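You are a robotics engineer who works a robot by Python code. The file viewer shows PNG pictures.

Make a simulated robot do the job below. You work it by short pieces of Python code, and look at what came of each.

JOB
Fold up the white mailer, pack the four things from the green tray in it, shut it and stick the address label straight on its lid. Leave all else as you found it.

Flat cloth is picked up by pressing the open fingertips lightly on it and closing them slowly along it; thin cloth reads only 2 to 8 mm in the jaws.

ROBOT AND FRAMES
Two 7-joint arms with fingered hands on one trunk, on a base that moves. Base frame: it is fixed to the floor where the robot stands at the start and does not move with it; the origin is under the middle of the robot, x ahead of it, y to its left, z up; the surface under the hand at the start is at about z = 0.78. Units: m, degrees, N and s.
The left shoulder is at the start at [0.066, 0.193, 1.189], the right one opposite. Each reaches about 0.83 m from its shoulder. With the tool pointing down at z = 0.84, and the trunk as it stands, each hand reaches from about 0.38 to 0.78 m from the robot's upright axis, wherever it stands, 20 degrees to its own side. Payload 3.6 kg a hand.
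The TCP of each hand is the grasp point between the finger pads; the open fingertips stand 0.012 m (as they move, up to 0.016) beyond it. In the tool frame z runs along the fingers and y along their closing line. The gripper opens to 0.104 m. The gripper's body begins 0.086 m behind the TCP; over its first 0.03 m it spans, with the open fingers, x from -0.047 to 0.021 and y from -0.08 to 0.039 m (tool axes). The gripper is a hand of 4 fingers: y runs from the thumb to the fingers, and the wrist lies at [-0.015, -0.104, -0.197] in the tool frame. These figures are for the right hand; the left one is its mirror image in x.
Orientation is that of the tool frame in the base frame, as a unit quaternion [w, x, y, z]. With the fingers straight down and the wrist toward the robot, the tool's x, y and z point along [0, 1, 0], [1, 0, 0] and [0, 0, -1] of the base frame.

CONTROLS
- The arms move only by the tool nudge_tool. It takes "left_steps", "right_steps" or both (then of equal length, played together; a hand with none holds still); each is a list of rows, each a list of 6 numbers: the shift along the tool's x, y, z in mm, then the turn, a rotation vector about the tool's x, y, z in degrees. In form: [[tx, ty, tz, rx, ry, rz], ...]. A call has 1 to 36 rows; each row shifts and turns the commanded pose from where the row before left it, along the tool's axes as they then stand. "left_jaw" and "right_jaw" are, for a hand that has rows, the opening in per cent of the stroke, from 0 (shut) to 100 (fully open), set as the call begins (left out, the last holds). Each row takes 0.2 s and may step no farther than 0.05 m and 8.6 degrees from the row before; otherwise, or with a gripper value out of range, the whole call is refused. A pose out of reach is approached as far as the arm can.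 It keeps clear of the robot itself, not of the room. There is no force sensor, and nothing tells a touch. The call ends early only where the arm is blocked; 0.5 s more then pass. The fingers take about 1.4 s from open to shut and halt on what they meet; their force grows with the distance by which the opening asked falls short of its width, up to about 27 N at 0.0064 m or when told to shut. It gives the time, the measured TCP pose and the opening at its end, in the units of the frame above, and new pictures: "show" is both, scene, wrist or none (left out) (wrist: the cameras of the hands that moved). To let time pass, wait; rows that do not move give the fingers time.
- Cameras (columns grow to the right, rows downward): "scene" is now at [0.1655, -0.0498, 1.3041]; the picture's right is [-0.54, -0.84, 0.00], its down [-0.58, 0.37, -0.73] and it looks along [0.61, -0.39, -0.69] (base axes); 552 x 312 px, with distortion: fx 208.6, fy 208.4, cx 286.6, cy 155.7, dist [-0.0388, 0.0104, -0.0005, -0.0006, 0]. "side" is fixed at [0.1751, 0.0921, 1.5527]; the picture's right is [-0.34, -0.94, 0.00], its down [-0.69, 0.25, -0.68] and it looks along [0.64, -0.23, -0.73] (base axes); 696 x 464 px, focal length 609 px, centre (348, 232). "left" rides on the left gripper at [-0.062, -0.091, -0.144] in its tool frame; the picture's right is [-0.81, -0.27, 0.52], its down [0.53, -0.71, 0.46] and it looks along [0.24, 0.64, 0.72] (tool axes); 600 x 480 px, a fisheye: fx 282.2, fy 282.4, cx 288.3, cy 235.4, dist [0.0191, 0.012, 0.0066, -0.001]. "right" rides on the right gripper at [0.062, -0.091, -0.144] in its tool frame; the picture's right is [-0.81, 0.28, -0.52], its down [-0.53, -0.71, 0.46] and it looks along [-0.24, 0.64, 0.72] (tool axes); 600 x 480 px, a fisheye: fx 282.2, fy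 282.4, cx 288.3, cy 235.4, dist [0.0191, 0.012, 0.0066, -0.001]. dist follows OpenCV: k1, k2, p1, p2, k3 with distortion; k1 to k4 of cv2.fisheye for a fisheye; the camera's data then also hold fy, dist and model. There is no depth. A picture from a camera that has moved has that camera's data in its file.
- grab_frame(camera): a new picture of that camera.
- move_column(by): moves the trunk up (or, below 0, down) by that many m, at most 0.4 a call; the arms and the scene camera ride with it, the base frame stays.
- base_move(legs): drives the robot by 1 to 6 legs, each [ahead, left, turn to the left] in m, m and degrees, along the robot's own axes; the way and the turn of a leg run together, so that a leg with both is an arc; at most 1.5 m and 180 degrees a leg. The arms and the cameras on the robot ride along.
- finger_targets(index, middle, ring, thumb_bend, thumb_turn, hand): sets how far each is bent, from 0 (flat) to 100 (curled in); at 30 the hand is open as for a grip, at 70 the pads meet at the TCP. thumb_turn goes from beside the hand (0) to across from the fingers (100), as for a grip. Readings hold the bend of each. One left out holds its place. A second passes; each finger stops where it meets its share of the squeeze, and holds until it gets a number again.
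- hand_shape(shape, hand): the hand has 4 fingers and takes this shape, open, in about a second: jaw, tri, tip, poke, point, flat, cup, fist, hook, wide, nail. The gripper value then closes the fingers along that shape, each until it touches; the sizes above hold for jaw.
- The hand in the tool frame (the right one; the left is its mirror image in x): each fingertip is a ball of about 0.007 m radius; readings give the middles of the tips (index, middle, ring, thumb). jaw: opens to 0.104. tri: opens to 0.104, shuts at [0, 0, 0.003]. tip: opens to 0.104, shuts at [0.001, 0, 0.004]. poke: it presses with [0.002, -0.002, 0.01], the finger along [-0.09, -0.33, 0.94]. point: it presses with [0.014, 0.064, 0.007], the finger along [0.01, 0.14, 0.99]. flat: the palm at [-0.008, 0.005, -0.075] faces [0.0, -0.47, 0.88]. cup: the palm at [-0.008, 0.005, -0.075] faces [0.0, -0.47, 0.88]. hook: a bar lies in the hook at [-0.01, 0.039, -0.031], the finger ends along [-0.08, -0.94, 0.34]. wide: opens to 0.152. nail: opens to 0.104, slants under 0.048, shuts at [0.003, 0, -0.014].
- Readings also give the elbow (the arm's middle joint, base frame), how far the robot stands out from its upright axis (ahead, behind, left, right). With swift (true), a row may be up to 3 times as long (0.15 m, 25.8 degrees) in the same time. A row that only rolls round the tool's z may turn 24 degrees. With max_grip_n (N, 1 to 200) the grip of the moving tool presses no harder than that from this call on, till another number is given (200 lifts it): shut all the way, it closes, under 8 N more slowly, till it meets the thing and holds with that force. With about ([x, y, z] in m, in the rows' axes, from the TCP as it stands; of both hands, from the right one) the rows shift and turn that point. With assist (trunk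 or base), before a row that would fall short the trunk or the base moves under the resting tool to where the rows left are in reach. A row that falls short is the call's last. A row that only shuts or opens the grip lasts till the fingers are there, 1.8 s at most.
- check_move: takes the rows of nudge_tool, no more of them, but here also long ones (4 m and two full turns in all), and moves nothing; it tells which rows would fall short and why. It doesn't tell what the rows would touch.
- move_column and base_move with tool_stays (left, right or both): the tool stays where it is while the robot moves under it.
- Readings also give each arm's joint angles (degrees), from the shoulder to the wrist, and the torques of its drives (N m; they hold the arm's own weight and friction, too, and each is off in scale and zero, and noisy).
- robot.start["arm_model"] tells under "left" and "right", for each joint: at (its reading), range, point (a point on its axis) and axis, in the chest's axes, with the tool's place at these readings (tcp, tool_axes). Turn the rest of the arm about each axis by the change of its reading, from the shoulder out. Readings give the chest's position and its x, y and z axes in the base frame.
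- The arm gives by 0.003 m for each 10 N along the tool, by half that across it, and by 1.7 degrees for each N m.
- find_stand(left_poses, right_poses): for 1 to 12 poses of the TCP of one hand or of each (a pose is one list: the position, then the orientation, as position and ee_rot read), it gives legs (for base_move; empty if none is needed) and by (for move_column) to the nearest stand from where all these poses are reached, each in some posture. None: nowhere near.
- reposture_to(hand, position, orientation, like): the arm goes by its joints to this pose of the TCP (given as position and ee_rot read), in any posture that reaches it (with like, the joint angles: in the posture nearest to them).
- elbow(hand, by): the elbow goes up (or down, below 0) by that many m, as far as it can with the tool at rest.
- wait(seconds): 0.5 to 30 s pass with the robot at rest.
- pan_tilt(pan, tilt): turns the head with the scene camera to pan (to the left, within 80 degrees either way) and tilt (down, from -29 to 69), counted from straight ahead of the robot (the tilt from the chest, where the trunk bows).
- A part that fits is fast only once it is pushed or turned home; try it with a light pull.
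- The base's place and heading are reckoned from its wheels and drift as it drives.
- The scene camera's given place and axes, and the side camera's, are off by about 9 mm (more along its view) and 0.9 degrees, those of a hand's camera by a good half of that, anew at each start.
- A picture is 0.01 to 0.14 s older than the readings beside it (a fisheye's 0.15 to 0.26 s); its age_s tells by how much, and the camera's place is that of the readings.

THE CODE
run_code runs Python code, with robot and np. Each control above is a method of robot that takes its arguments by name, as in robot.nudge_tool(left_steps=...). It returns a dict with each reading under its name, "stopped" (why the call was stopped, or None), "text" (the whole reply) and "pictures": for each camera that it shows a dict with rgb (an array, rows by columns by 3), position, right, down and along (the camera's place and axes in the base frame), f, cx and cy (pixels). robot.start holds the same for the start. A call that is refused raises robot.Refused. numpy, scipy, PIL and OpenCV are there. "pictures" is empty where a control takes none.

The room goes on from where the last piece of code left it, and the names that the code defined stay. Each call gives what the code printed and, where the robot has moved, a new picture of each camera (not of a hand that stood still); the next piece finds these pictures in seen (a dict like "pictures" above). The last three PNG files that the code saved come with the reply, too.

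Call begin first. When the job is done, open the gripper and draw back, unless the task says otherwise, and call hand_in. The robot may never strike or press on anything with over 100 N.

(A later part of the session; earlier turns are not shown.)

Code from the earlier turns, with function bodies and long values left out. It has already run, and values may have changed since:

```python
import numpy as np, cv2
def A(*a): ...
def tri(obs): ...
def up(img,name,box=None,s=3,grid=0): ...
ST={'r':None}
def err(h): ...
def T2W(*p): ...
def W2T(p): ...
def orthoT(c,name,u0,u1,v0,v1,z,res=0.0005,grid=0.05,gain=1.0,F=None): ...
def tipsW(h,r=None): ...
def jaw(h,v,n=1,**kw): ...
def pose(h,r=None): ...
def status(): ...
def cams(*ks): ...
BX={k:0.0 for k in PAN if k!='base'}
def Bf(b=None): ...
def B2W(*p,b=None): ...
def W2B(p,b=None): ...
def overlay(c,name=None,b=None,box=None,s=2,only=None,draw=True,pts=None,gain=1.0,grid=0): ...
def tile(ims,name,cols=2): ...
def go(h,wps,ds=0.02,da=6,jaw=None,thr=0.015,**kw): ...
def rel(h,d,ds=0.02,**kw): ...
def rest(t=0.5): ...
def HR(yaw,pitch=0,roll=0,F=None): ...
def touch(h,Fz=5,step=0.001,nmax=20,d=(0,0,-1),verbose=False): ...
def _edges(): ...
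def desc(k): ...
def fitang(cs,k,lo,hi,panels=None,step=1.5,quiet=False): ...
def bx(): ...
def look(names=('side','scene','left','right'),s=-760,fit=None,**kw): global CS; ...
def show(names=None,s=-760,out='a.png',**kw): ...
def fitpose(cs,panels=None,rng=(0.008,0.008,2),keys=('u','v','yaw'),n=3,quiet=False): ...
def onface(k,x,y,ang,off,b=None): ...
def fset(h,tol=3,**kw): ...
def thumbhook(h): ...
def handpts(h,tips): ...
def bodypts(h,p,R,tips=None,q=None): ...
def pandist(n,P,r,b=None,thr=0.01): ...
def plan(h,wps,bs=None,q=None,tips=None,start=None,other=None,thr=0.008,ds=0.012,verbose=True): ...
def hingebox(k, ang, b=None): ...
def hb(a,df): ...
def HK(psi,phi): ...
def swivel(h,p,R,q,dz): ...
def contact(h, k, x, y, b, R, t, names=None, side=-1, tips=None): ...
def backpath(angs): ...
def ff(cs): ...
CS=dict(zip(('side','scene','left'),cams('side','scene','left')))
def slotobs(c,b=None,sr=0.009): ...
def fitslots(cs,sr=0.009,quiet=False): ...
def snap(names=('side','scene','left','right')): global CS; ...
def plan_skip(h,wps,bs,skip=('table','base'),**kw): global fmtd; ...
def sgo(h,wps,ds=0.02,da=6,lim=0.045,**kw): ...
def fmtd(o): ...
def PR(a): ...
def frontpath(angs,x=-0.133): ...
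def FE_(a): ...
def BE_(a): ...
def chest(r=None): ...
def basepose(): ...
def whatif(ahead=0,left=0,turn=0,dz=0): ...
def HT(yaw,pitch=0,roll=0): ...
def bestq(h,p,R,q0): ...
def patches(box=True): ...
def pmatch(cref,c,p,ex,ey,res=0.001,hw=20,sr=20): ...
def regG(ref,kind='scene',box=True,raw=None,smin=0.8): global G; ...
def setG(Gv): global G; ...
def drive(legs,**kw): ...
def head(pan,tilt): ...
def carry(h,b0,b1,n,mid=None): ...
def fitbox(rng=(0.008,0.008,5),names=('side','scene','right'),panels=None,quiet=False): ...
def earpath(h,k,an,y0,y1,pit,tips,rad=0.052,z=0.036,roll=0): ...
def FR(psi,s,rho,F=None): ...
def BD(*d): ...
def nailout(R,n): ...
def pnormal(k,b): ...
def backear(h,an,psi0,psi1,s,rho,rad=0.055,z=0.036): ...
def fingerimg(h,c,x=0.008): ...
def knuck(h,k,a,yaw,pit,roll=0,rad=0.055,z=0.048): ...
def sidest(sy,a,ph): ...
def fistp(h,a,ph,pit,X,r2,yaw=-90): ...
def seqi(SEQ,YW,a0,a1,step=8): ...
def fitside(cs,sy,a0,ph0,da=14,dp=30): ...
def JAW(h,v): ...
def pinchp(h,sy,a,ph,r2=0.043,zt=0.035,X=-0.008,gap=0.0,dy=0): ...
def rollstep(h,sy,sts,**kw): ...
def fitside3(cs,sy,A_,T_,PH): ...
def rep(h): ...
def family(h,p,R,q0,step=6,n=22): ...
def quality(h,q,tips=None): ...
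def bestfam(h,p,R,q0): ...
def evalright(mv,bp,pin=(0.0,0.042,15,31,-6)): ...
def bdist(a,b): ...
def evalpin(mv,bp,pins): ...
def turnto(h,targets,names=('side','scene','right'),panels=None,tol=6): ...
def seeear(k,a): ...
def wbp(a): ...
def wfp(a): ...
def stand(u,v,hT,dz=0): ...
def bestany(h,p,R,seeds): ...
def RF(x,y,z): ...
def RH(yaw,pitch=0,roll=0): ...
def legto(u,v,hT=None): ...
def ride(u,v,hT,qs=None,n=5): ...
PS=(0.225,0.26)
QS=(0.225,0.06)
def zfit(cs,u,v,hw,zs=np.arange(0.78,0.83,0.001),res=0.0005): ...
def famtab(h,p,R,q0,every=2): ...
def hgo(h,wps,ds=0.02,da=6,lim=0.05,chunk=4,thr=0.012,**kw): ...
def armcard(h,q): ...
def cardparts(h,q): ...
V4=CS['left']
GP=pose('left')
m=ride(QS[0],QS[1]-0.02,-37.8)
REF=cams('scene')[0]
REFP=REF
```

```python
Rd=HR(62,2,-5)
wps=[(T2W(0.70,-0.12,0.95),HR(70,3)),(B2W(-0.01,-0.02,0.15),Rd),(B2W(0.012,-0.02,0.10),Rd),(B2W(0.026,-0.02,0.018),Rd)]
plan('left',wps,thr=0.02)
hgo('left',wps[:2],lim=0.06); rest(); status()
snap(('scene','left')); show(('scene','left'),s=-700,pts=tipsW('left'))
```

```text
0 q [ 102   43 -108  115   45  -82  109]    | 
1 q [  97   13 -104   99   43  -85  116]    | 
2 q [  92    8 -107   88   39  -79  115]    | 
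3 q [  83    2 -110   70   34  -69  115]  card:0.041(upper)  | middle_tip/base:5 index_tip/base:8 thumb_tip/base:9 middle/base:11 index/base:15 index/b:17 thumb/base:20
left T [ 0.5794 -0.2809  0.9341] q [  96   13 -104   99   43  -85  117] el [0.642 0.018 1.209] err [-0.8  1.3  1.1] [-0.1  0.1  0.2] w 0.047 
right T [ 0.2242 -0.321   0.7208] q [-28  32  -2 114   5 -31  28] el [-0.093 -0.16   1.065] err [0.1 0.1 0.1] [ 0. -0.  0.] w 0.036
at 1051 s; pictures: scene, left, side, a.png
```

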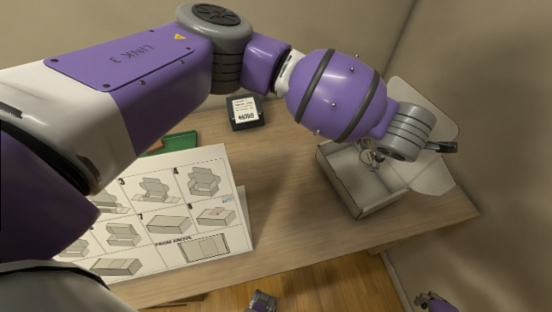

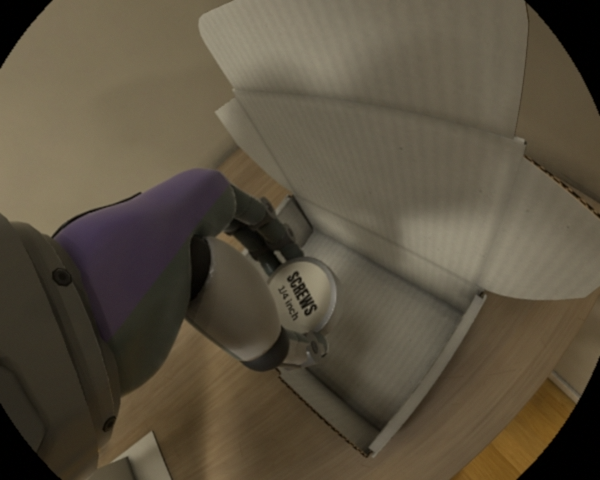

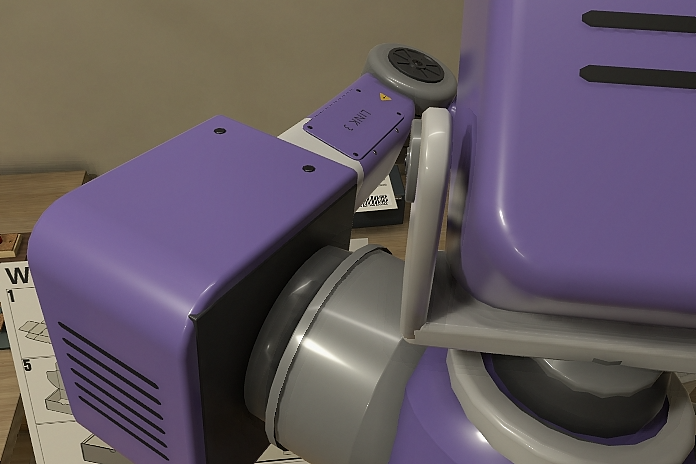

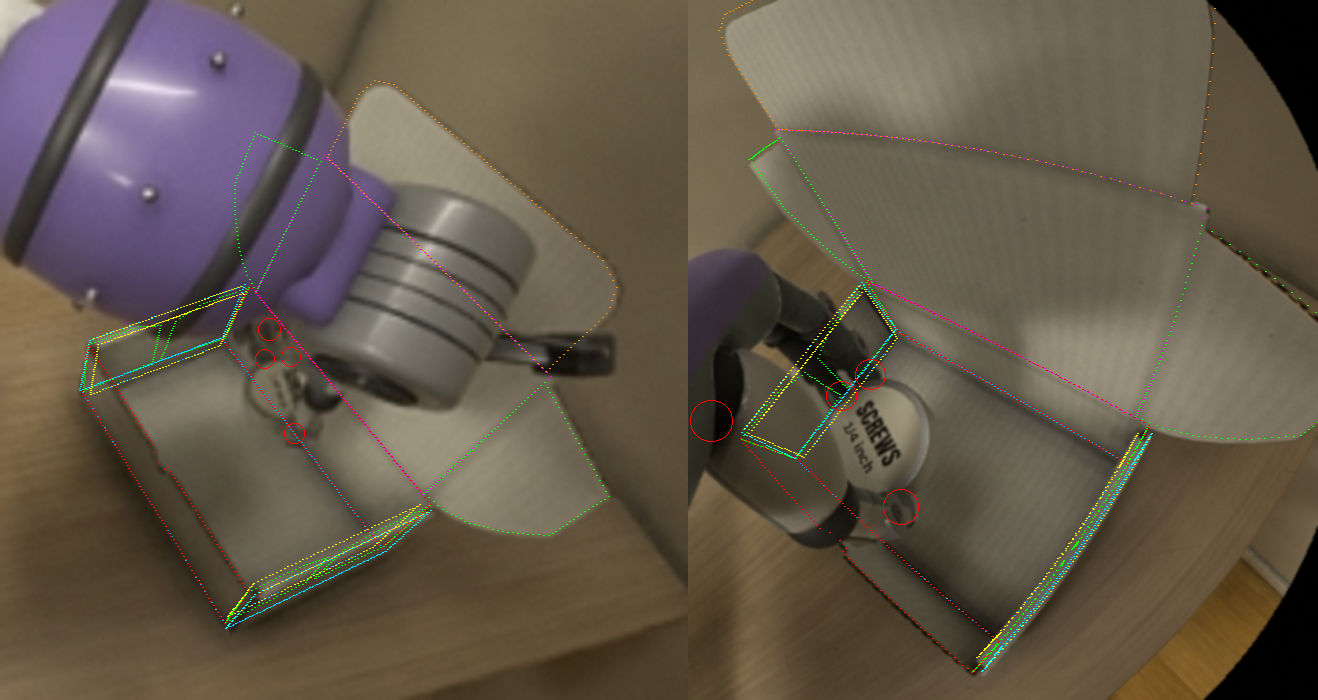

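```python
hgo('left',[wps[2],(B2W(0.029,-0.02,0.024),Rd)],lim=0.05,ds=0.015)
r0=touch('left',Fz=2.0,step=0.0015,nmax=6,verbose=True)
print(W2B(pose('left')[0]),ST['r']['left_width']); status()
snap(('left',)); show(('left',),s=-800,pts=tipsW('left'),only=['base','b','f','il','ir'])
```

```text
elbow up [ 0.607 -0.024  1.188]
0 lag 1.4 F [0.3 0.7 0.9] tipz [20.  18.2 87.4 22.9]
1 lag -0.6 F [-0.7  1.7  2.7] tipz [16.5 14.7 83.9 19.4]
2 lag 0.4 F [-0.   0.5  0.9] tipz [15.6 14.3 83.4 17.9]
3 lag 0.7 F [-0.7  1.7  2. ] tipz [14.4 13.  82.1 16.8]
left touch n 3 lag 0.7 F [-0.7  1.7  2. ] tipz [14.4 13.  82.1 16.8]
[ 0.0286 -0.0218  0.0188] 0.0465
left T [ 0.5851 -0.3206  0.8018] q [  86    0 -116   70   39  -66  118] el [ 0.586 -0.026  1.151] err [-1.9  0.   0.8] [-0.2  0.4  0.2] w 0.0465 card:0.059(upper) table:0.080(palm)
right T [ 0.2241 -0.321   0.7207] q [-28  32  -2 114   5 -31  28] el [-0.094 -0.16   1.06 ] err [-0.   0.1  0. ] [ 0. -0.  0.] w 0.036
at 1058 s; pictures: scene, left, side, a.png
```

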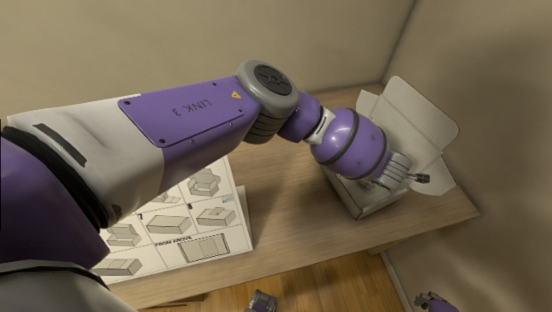

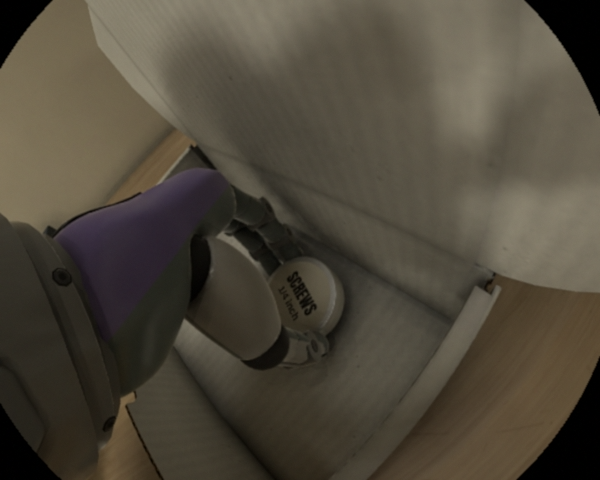

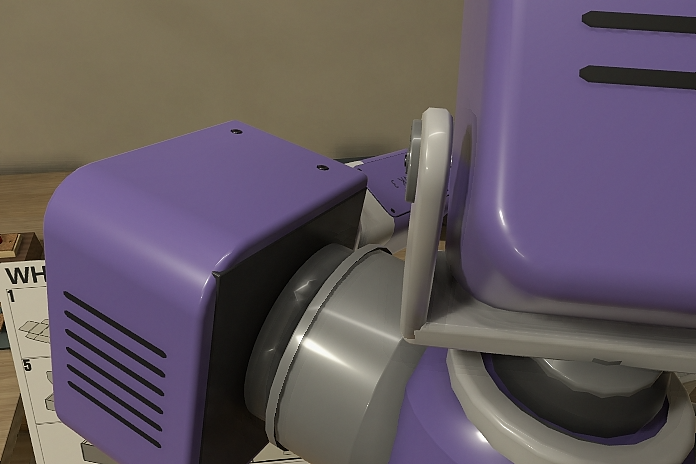

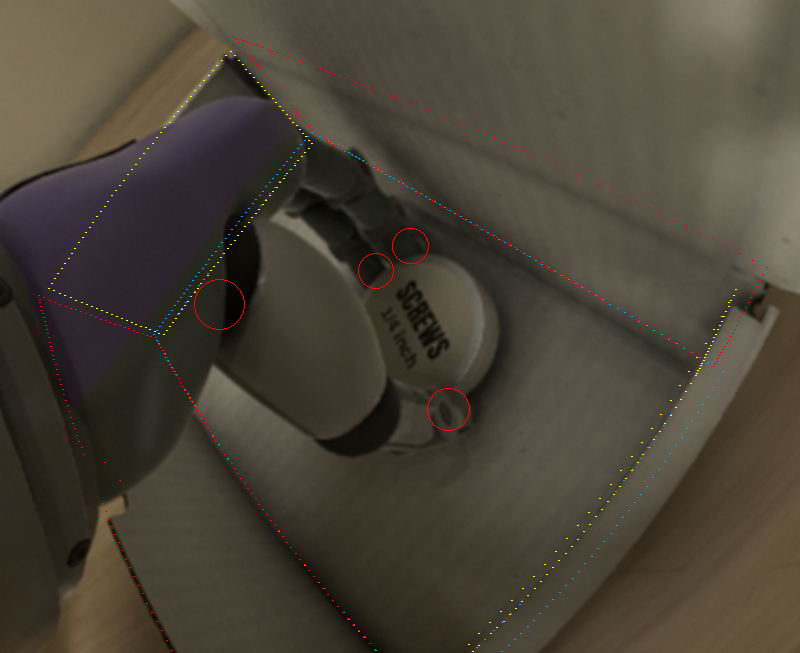

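```python
rel('left',(0,0,-0.001),thr=None)
jaw('left',60); rest(); print('w',ST['r']['left_width'])
hgo('left',[(B2W(0.022,-0.02,0.06),Rd),(B2W(-0.01,-0.02,0.14),HR(62,2,-3))],lim=0.045,ds=0.015); rest(); status()
snap(('scene','left')); 
fitang([CS['left'],CS['scene']],'b',82,98,panels=['b'],step=1); fitang([CS['left'],CS['scene']],'lid',-10,10,step=1); fitang([CS['left'],CS['scene']],'f',80,98,panels=['f'],step=1)
tile([overlay(CS['left'],None,s=-760),orthoT(CS['left'],None,-0.09,0.09,-0.13,0.13,0.024,res=0.0004,grid=0.02,F=Bf(),gain=1.3)],'a.png')
```

```text
w 0.0633
left T [ 0.5798 -0.283   0.9218] q [ 101   10 -110   96   47  -82  119] el [0.635 0.003 1.226] err [-0.4 -0.7 -1.2] [0.2 0.1 0.2] w 0.0633 
right T [ 0.2241 -0.321   0.7208] q [-28  32  -2 114   5 -31  28] el [-0.096 -0.16   1.06 ] err [-0.   0.1  0.1] [ 0. -0.  0.] w 0.036 
b 88.3 peaks [(88, 104), (84, 101), (98, 93)] median 98
lid -2.3 peaks [(-2, 292)] median 173
f 86.3 peaks [(86, 128)] median 102
at 1064 s; pictures: scene, left, side, a.png
```

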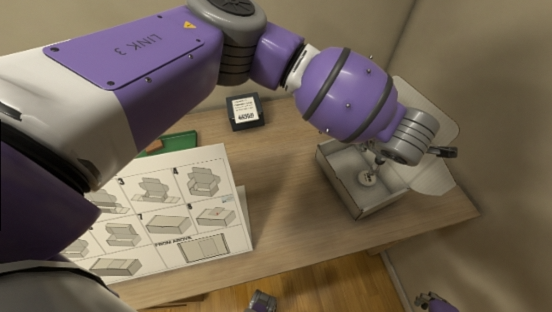

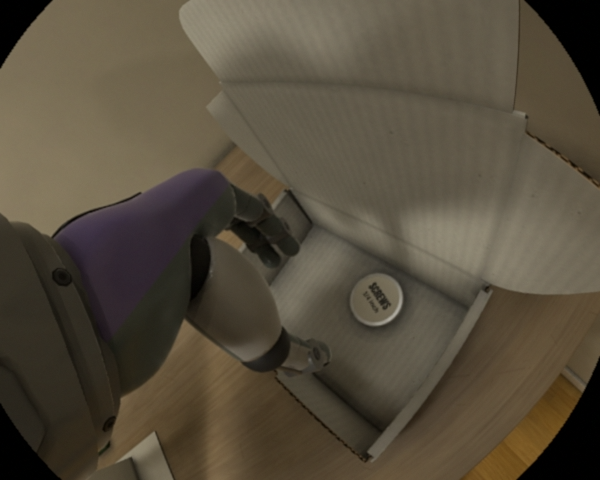

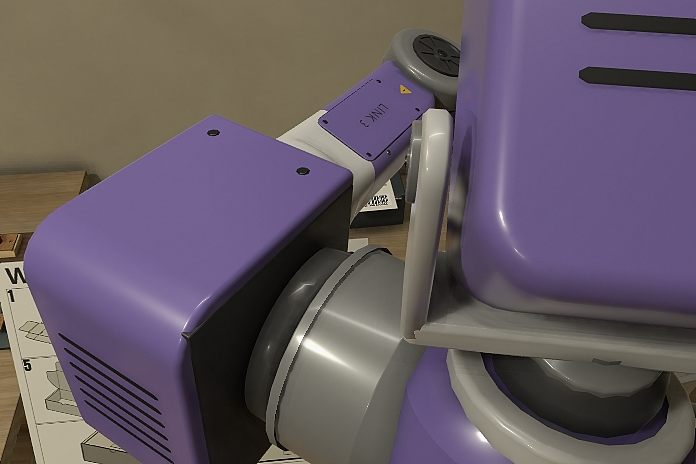

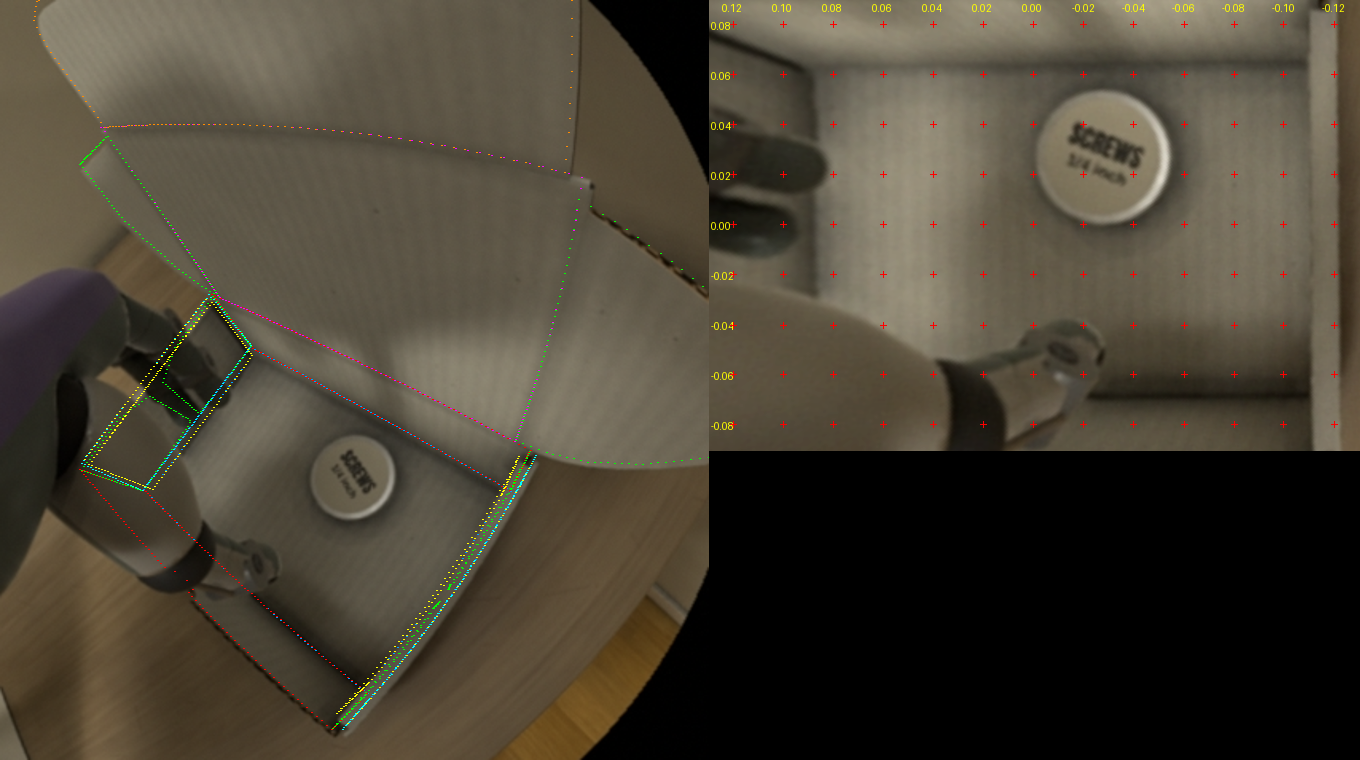

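```python
BX.update(b=88.3,lid=-2.0)
def topick(R):
    hgo('left',[(T2W(0.68,-0.13,0.96),None),(T2W(0.78,0.03,0.96),R)],lim=0.06,chunk=6,ds=0.025,da=8); rest()
    m=ride(PS[0],PS[1],-37.8); assert m>0.04
    drive([legto(*PS)]); g=regG(REFP)
    if g is not None: setG(g)
    print(W2T(basepose()[0]),basepose()[1]+14)
def todrop():
    m=ride(QS[0],QS[1]-0.02,-37.8); assert m>0.04
    drive([legto(QS[0],QS[1]-0.02)]); g=regG(REFP)
    if g is not None: setG(g)
    print(W2T(basepose()[0]),basepose()[1]+14,'w',ST['r']['left_width'])
topick(HT(-60,4))
jaw('left',68)
wps=[(T2W(0.85,0.32,0.94),HT(-73,3)),(T2W(0.866,0.334,0.865),HT(-73,1)),(T2W(0.866,0.334,0.797),HT(-73,1))]
plan('left',wps)
hgo('left',wps[:2],lim=0.05); rest(); status()
snap(('left',)); V5=CS['left']
tile([up(CS['left']['rgb'],None,None,1.4),orthoT(CS['left'],None,0.78,0.93,0.26,0.42,0.804,res=0.0003,grid=0.02)],'a.png')
```

```text
ride {'l:card': np.float64(0.071), 'l:block': np.float64(0.095)}
STOPPED: stopped in leg 1: the robot was blocked (the scanner: something stands in the base's way); the commanded pose is now the measured one
base [0.2838, 0.2, -51.8]
regG n 46 G [0.0002 0.0072 0.0737] med px 0.09
[0.2288 0.2554 0.    ] -37.873661438582616
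0 q [ 113   80 -121   87  119  -38  -47]    | 
1 q [  95   74 -116   73  143  -31  -72]    | 
2 q [  79   65 -108   60  157  -30  -88]    | middle_tip/table:5
left T [0.8654 0.3348 0.8642] q [  97   74 -117   74  142  -31  -71] el [0.642 0.548 1.232] err [-0.6  0.8 -0.8] [0.3 0.  0.2] w 0.071 
right T [ 0.2257 -0.1081  0.7208] q [-29  32  -1 115   5 -31  28] el [-0.092  0.053  1.061] err [0. 0. 0.] [0. 0. 0.] w 0.036
at 1082 s; pictures: scene, right, left, side, a.png
```

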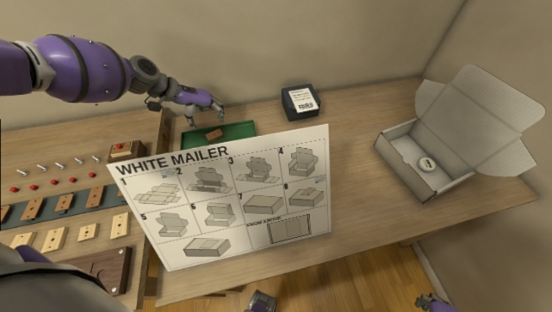

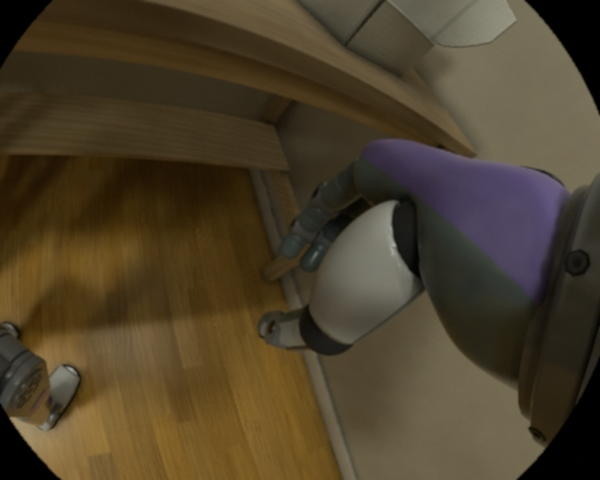

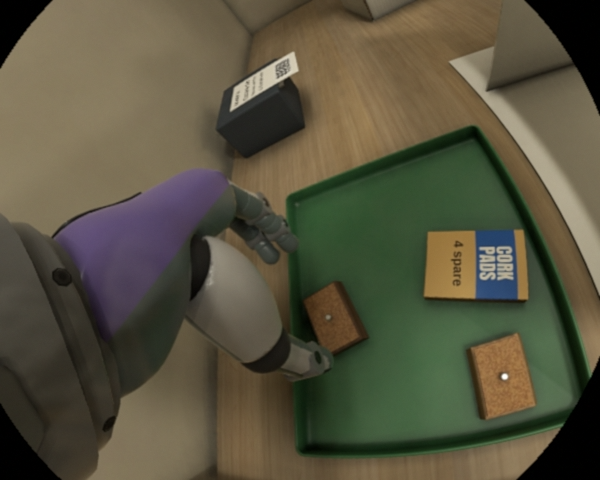

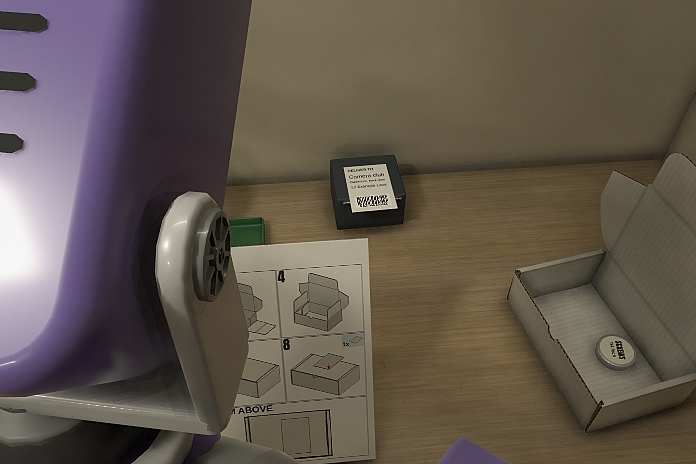

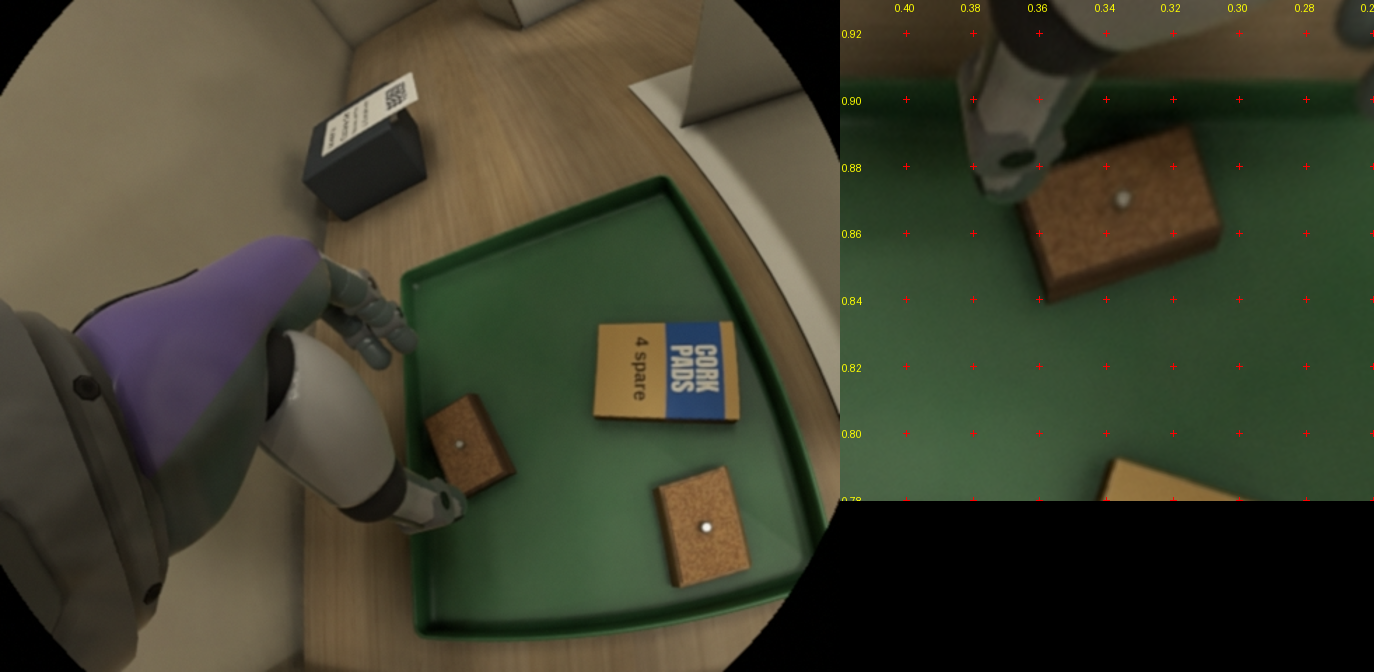

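```python
PS=(0.217,0.245)
hgo('left',[(T2W(0.8655,0.3345,0.82),HT(-73,1)),(T2W(0.8655,0.3345,0.798),HT(-73,1))],lim=0.04,ds=0.012); rest(); status(); print(W2T(tipsW('left')).round(4))
snap(('left',)); im1=overlay(CS['left'],None,box=(170,170,450,430),s=2.5,draw=False,pts=tipsW('left'))
e=err('left')[0]
if np.abs(e).max()<3.5:
    jaw('left',0,max_grip_n=12); rest(); print('w',ST['r']['left_width'],W2T(tipsW('left')).round(4)); GP=pose('left'); print(W2T(GP[0]))
    hgo('left',[(T2W(0.862,0.334,0.84),None)],lim=0.03,ds=0.012); rest(); status()
snap(('left',)); im2=overlay(CS['left'],None,box=(170,170,450,430),s=2.5,draw=False,pts=tipsW('left'))
tile([im1,im2],'a.png')
```

```text
left T [0.8664 0.334  0.7975] q [  75   66 -101   60  150  -31  -83] el [0.644 0.519 1.18 ] err [ 0.9 -0.5 -0.5] [0.3 0.  0.2] w 0.071 card:0.070(upper) table:0.078(palm)
right T [ 0.2257 -0.1081  0.7207] q [-29  32  -2 114   5 -31  28] el [-0.093  0.052  1.061] err [ 0.   0.  -0.1] [0. 0. 0.] w 0.036 
[[0.8715 0.2916 0.793 ]
 [0.8875 0.2965 0.7923]
 [0.8887 0.3473 0.8541]
 [0.853  0.3742 0.7958]]
w 0.0511 [[0.8685 0.3013 0.7932]
 [0.8845 0.307  0.7936]
 [0.8884 0.3458 0.8601]
 [0.8546 0.3683 0.7965]]
[0.8666 0.3339 0.798 ]
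left T [0.8617 0.334  0.8411] q [ 79  72 -99  70 138 -32 -71] el [0.637 0.545 1.207] err [-0.3 -0.   1.1] [0.3 0.  0.1] w 0.0415 
right T [ 0.2257 -0.1081  0.7208] q [-29  32  -2 114   5 -31  28] el [-0.093  0.052  1.061] err [0. 0. 0.] [0. 0. 0.] w 0.036
at 1088 s; pictures: scene, left, side, a.png
```

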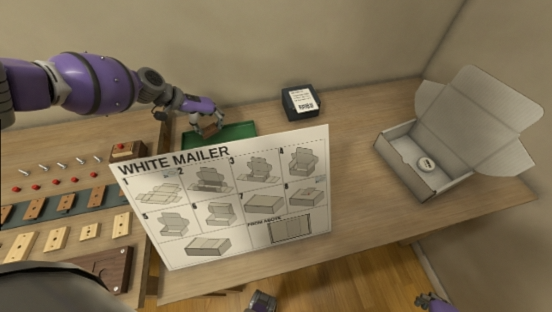

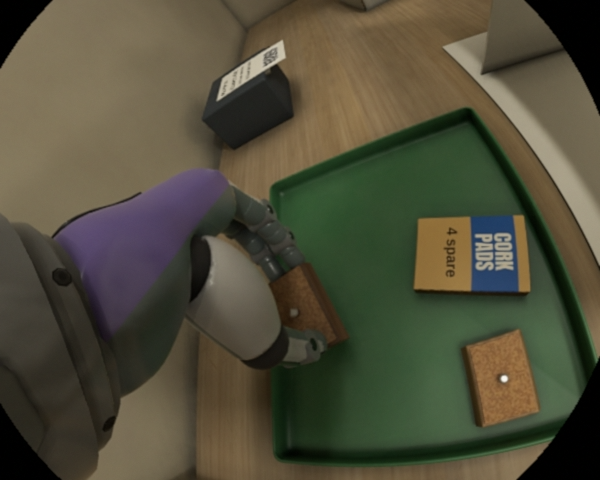

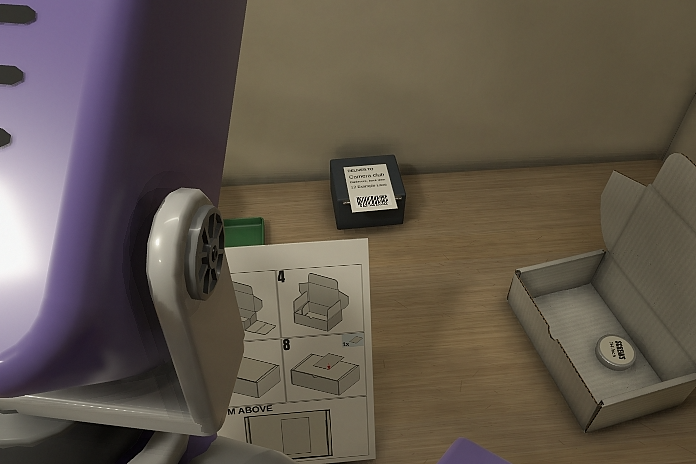

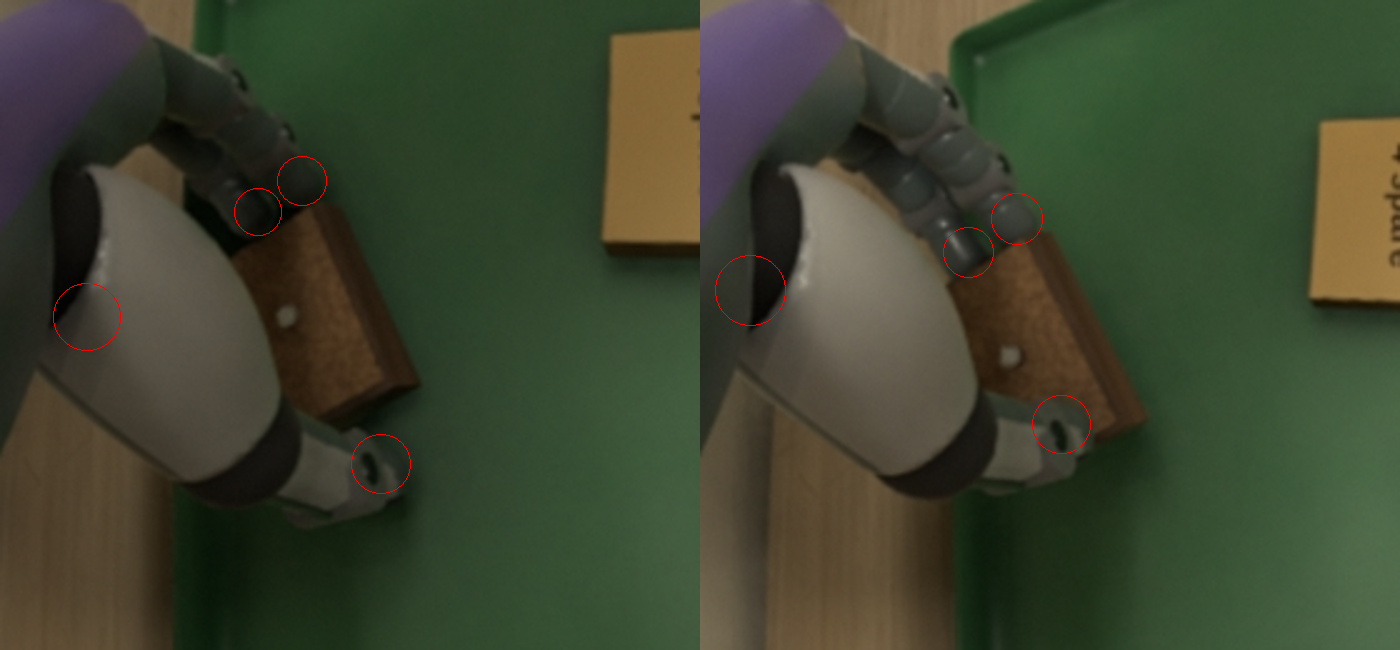

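```python
print(np.round(ST['r']['left_fingertips'],4).tolist(),ST['r']['left_width']); print({k:v for k,v in ST['r'].items() if 'bend' in k or 'finger' in k and 'tips' not in k})
snap(('scene','left'))
ims=[up(np.clip(CS['left']['rgb']*1.5,0,255).astype(np.uint8),None,(230,220,380,380),5,10),up(CS['scene']['rgb'],None,(170,85,250,165),10,10)]
tile(ims,'a.png')
ims=[up(np.clip(V4['rgb']*1.5,0,255).astype(np.uint8),None,(180,390,250,460),9,10),up(np.clip(V5['rgb']*1.5,0,255).astype(np.uint8),None,(455,325,555,425),6.3,10)]
tile(ims,'b.png')
```

```text
[[-0.0077, 0.0261, 0.0037], [0.0092, 0.0252, 0.0036], [0.0254, -0.0051, -0.0645], [0.0002, -0.0319, 0.0035]] 0.0415
{'left_bend': [55.0, 56.0, 100.0, 54.0, 100.0], 'right_bend': [55.0, 56.0, 56.0, 56.0, 100.0]}
at 1088 s; pictures: a.png, b.png
```

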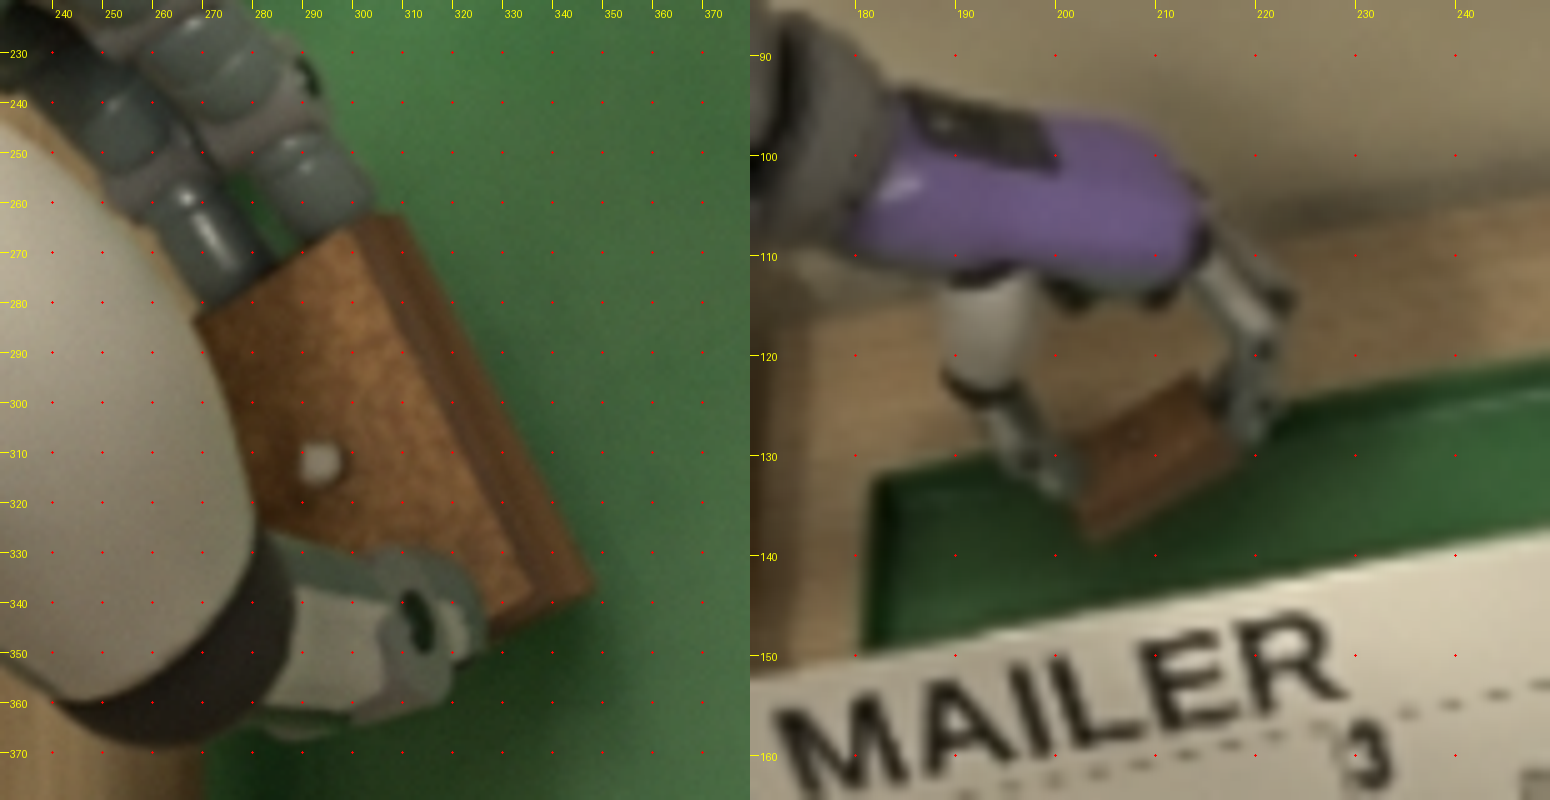

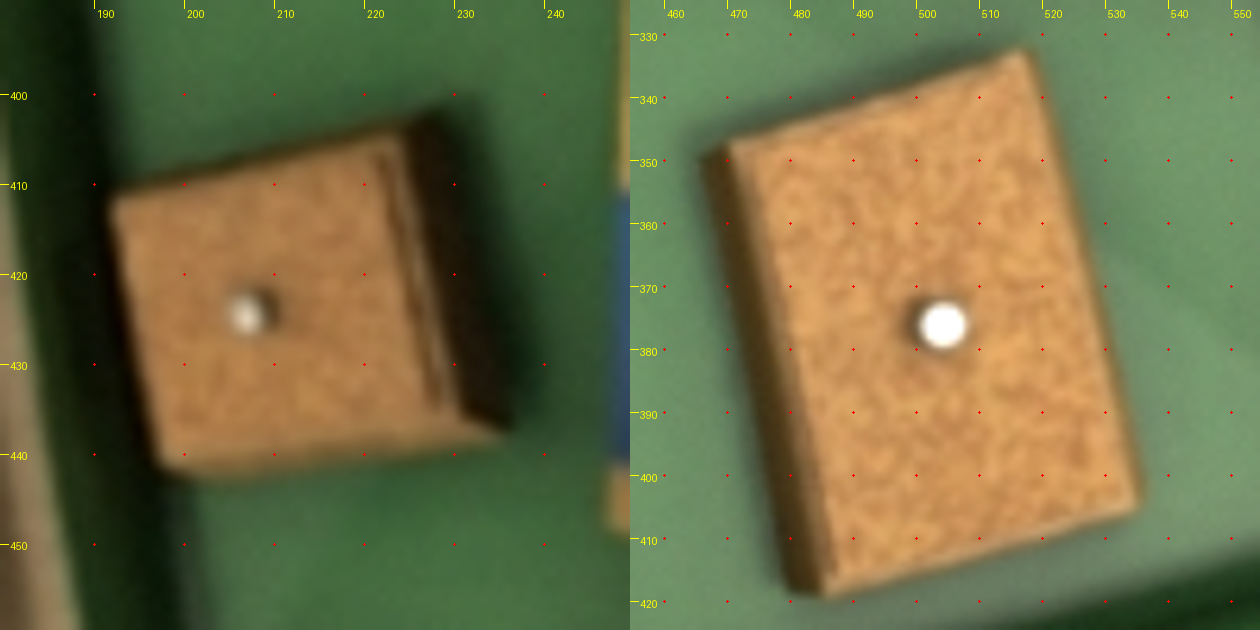

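```python
for a,b in (((207,424.5),(504,376)),((192,411.5),(486,419.5)),((197,441.5),(535.5,405)),((224,404.5),(470.5,347))):
    p,e=tri([(V4,a),(V5,b)]); print(W2T(p),e)
go('left',[(T2W(0.852,0.332,0.835),None),(T2W(0.848,0.335,0.808),None)],ds=0.008)
touch('left',Fz=1.5,step=0.002,nmax=4,verbose=True)
print(ST['r']['left_width'])
jaw('left',68); rest()
hgo('left',[(T2W(0.85,0.335,0.84),HT(-73,0))],lim=0.03,ds=0.012); rest()
snap(('left',)); V6=CS['left']
tile([up(CS['left']['rgb'],None,None,1.4),orthoT(CS['left'],None,0.78,0.93,0.26,0.42,0.800,res=0.0003,grid=0.02,gain=1.3)],'a.png')
```

```text
[0.7483 0.4063 0.801 ] [0.0006, 0.0006]
[0.7654 0.4325 0.7967] [0.0001, 0.0001]
[0.7302 0.4313 0.7976] [0.0006, 0.0006]
[0.7668 0.3808 0.7957] [0.0003, 0.0003]
0 lag 1.9 F [0.1 0.5 1.3] tipz [19.7 19.8 88.8 22.1]
1 lag 2.3 F [0.1 0.8 4.3] tipz [18.1 18.2 87.2 20.5]
left touch n 1 lag 2.3 F [0.1 0.8 4.3] tipz [18.1 18.2 87.2 20.5]
0.0407
at 1095 s; pictures: scene, left, side, a.png
```

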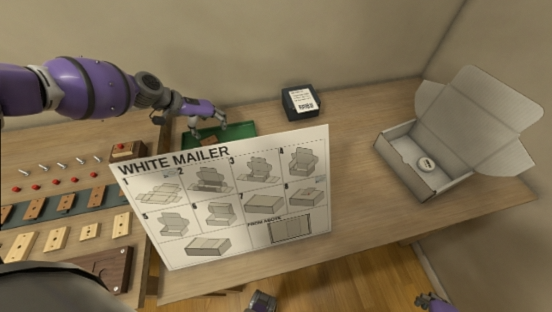

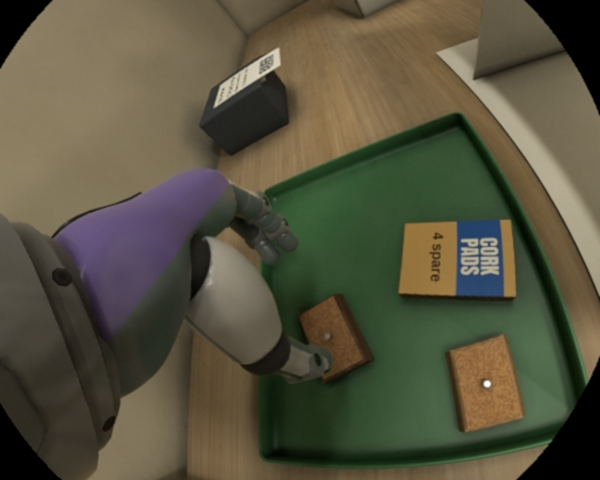

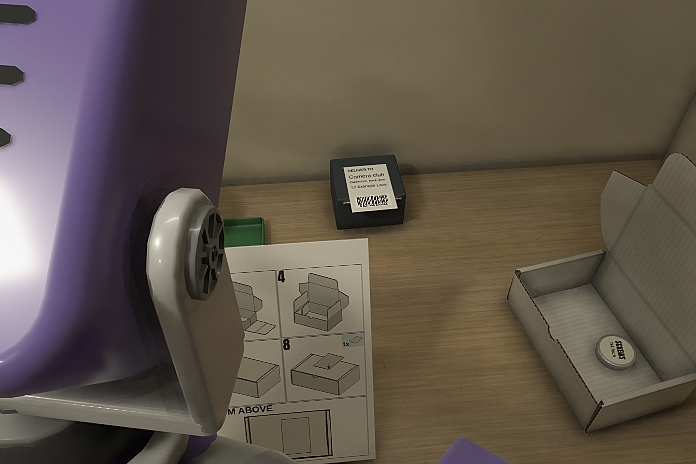

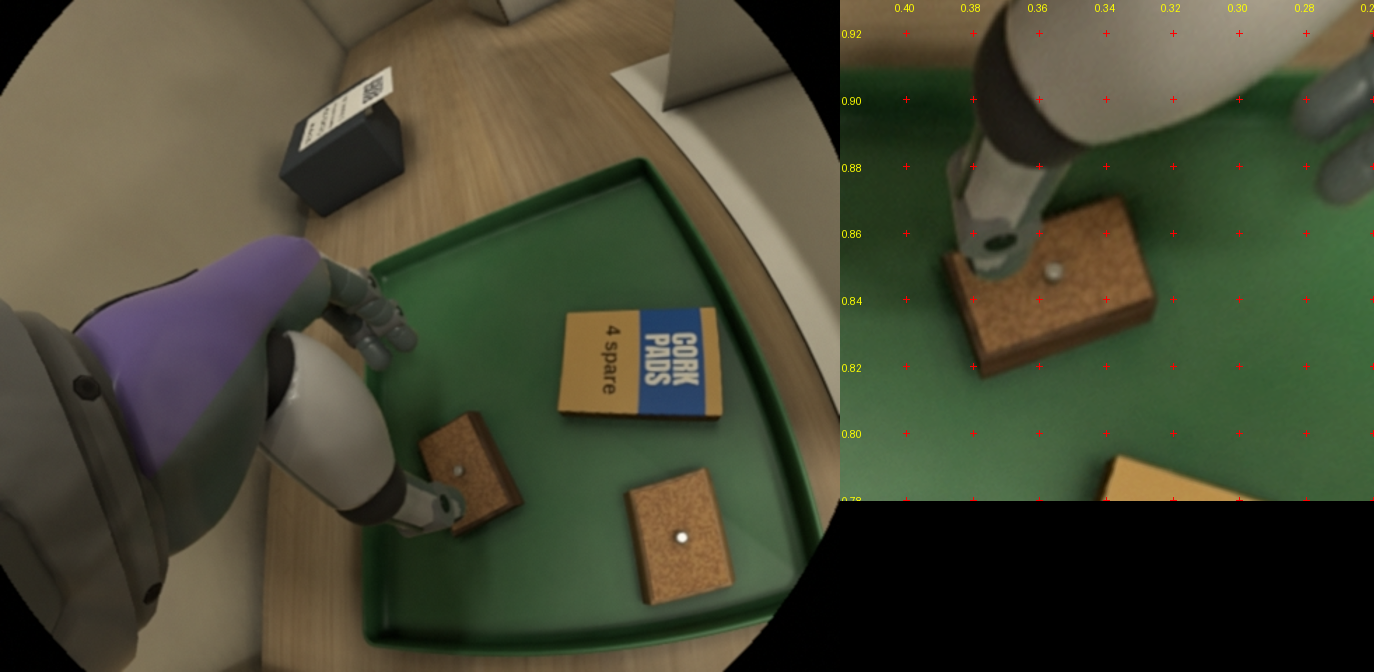

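```python
def lowgrip(p,R,ztip=0.7908,F=10,lift=0.04,box=(170,170,450,430)):
    hgo('left',[(p+A(0,0,0.02),R)],lim=0.035,ds=0.015); hgo('left',[(p+A(0,0,0.002),R)],lim=0.035,ds=0.008); rest()
    for i in range(3):
        t=tipsW('left'); zs=np.sort(t[:,2])[:3]; d=p-pose('left')[0]; d[2]=ztip-zs.min()
        if np.abs(d).max()<0.0009: break
        rel('left',np.clip(d,-0.003,0.003),thr=None); rest()
    print('tips',W2T(tipsW('left')).round(4).tolist(),'err',err('left')[0].round(1))
    snap(('left',)); im1=overlay(CS['left'],None,box=box,s=2.5,draw=False,pts=tipsW('left'),gain=1.3)
    jaw('left',0,max_grip_n=F); rest(); print('w',ST['r']['left_width'],W2T(tipsW('left')).round(4).tolist()); global GP; GP=pose('left'); print(W2T(GP[0]))
    rel('left',(0,0,0.012),ds=0.006); rel('left',(0,0,lift-0.012),ds=0.012); rest(); print('w',ST['r']['left_width'])
    snap(('left','scene')); im2=overlay(CS['left'],None,box=box,s=2.5,draw=False,pts=tipsW('left'),gain=1.3)
    tile([im1,im2],'a.png')
lowgrip(T2W(0.8462,0.3555,0.7945),HT(-72,-0.8))
```

```text
tips [[0.8494, 0.3136, 0.7921], [0.8661, 0.318, 0.7928], [0.867, 0.3709, 0.8518], [0.8327, 0.3967, 0.7915]] err [ 0.5 -0.4  0.6]
w 0.0536 [[0.8473, 0.321, 0.7926], [0.8634, 0.3265, 0.7919], [0.8682, 0.3715, 0.8537], [0.8361, 0.39, 0.7926]]
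[0.8457 0.3566 0.7961]
w 0.0524
at 1102 s; pictures: scene, left, side, a.png
```

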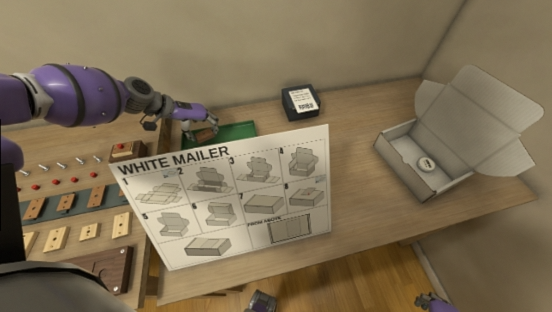

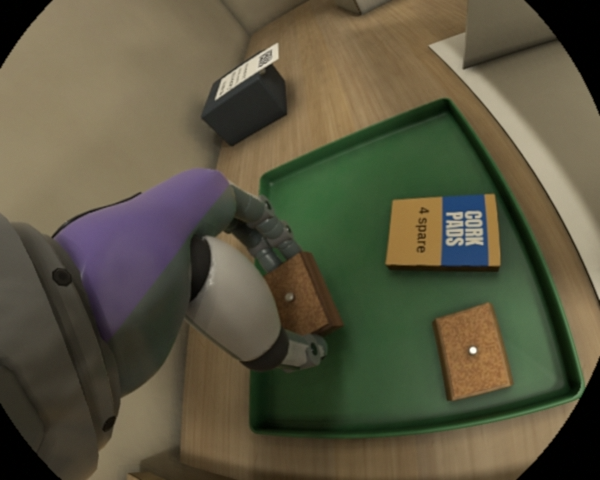

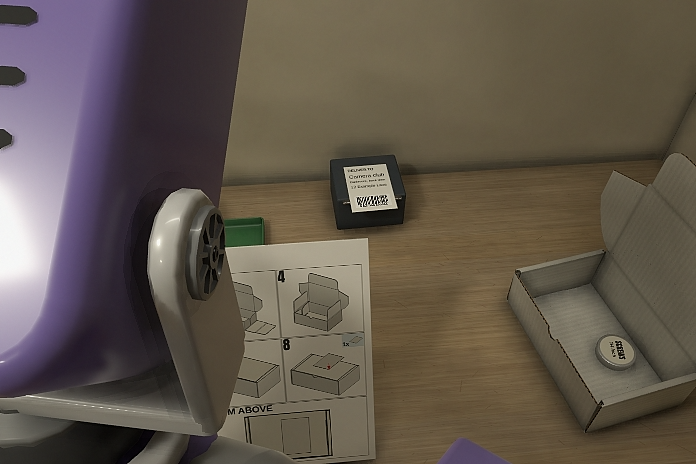

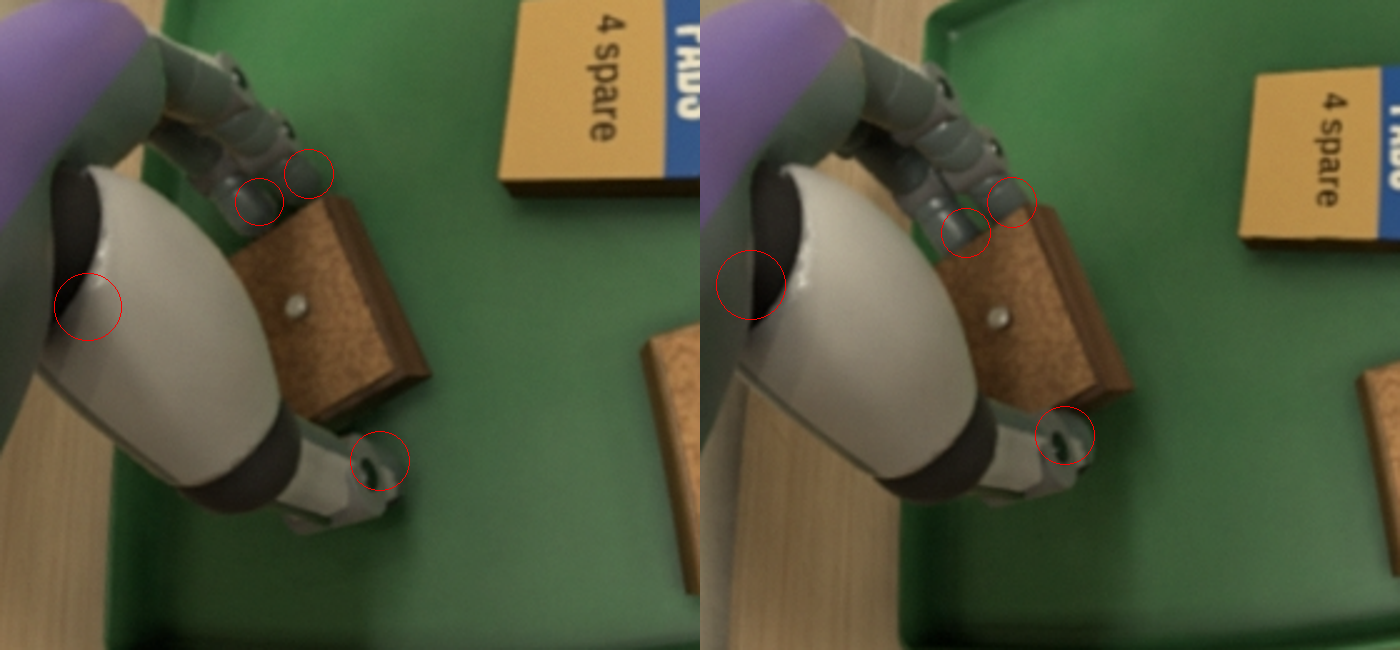

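```python
hgo('left',[(T2W(0.82,0.30,0.87),HT(-40,2)),(T2W(0.81,0.27,0.89),HT(-5,3))],lim=0.05,chunk=6); rest(); w=ST['r']['left_width']; print('w',w); status()
assert w>0.050
hgo('left',[(T2W(0.80,0.24,0.95),HT(0,3))],lim=0.05); rest()
todrop()
Rd=HR(86,0,-1)
wps=[(T2W(0.70,-0.12,0.95),HR(80,2)),(B2W(-0.03,-0.015,0.14),Rd),(B2W(-0.027,-0.015,0.06),Rd),(B2W(-0.027,-0.015,0.014),Rd)]
plan('left',wps,thr=0.02)
hgo('left',wps[:2],lim=0.06,chunk=6); rest(); status()
snap(('scene','left'))
tile([overlay(CS['left'],None,s=-760),orthoT(CS['left'],None,-0.09,0.09,-0.13,0.13,0.024,res=0.0004,grid=0.02,F=Bf(),gain=1.3)],'a.png')
```

```text
elbow up [0.65  0.538 1.243]
w 0.0519
left T [0.8114 0.2697 0.8905] q [ 101   71 -117  110   36  -58   97] el [0.65  0.534 1.242] err [ 1.4 -0.3  0.5] [-0.1  0.  -0.1] w 0.0519 card:0.059(fore)
right T [ 0.2257 -0.1081  0.7207] q [-29  32  -2 114   5 -31  28] el [-0.093  0.052  1.061] err [ 0.   0.  -0.1] [0. 0. 0.] w 0.036 
ride {'l:card': np.float64(0.083), 'l:block': np.float64(0.077)}
base [0.2316, -0.0068, -52.3]
regG n 33 G [ 0.0009  0.0093 -0.0648] med px 0.68
[0.2277 0.0405 0.    ] -38.235175081290244 w 0.0516
0 q [ 105   41 -110  114   47  -87  120]    | 
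1 q [  96    6 -106   92   51  -99  135]    | 
2 q [  89    3 -111   82   45  -91  135]    | 
3 q [  84    0 -114   74   43  -86  135]    | middle_tip/base:2 index_tip/base:3 thumb_tip/base:4 middle/base:9 index/base:12 thumb/base:14 ring/f:15 ring_tip/f:19
left T [ 0.5825 -0.2605  0.9229] q [  96    6 -105   92   51 -100  134] el [ 0.614 -0.015  1.201] err [ 0.8  1.1 -0.1] [-0.2  0.1 -0.1] w 0.0516 
right T [ 0.2215 -0.3232  0.7204] q [-28  32  -2 114   5 -31  28] el [-0.097 -0.163  1.061] err [ 0.  -0.2  0. ] [-0.  0.  0.] w 0.036
at 1118 s; pictures: scene, right, left, side, a.png
```

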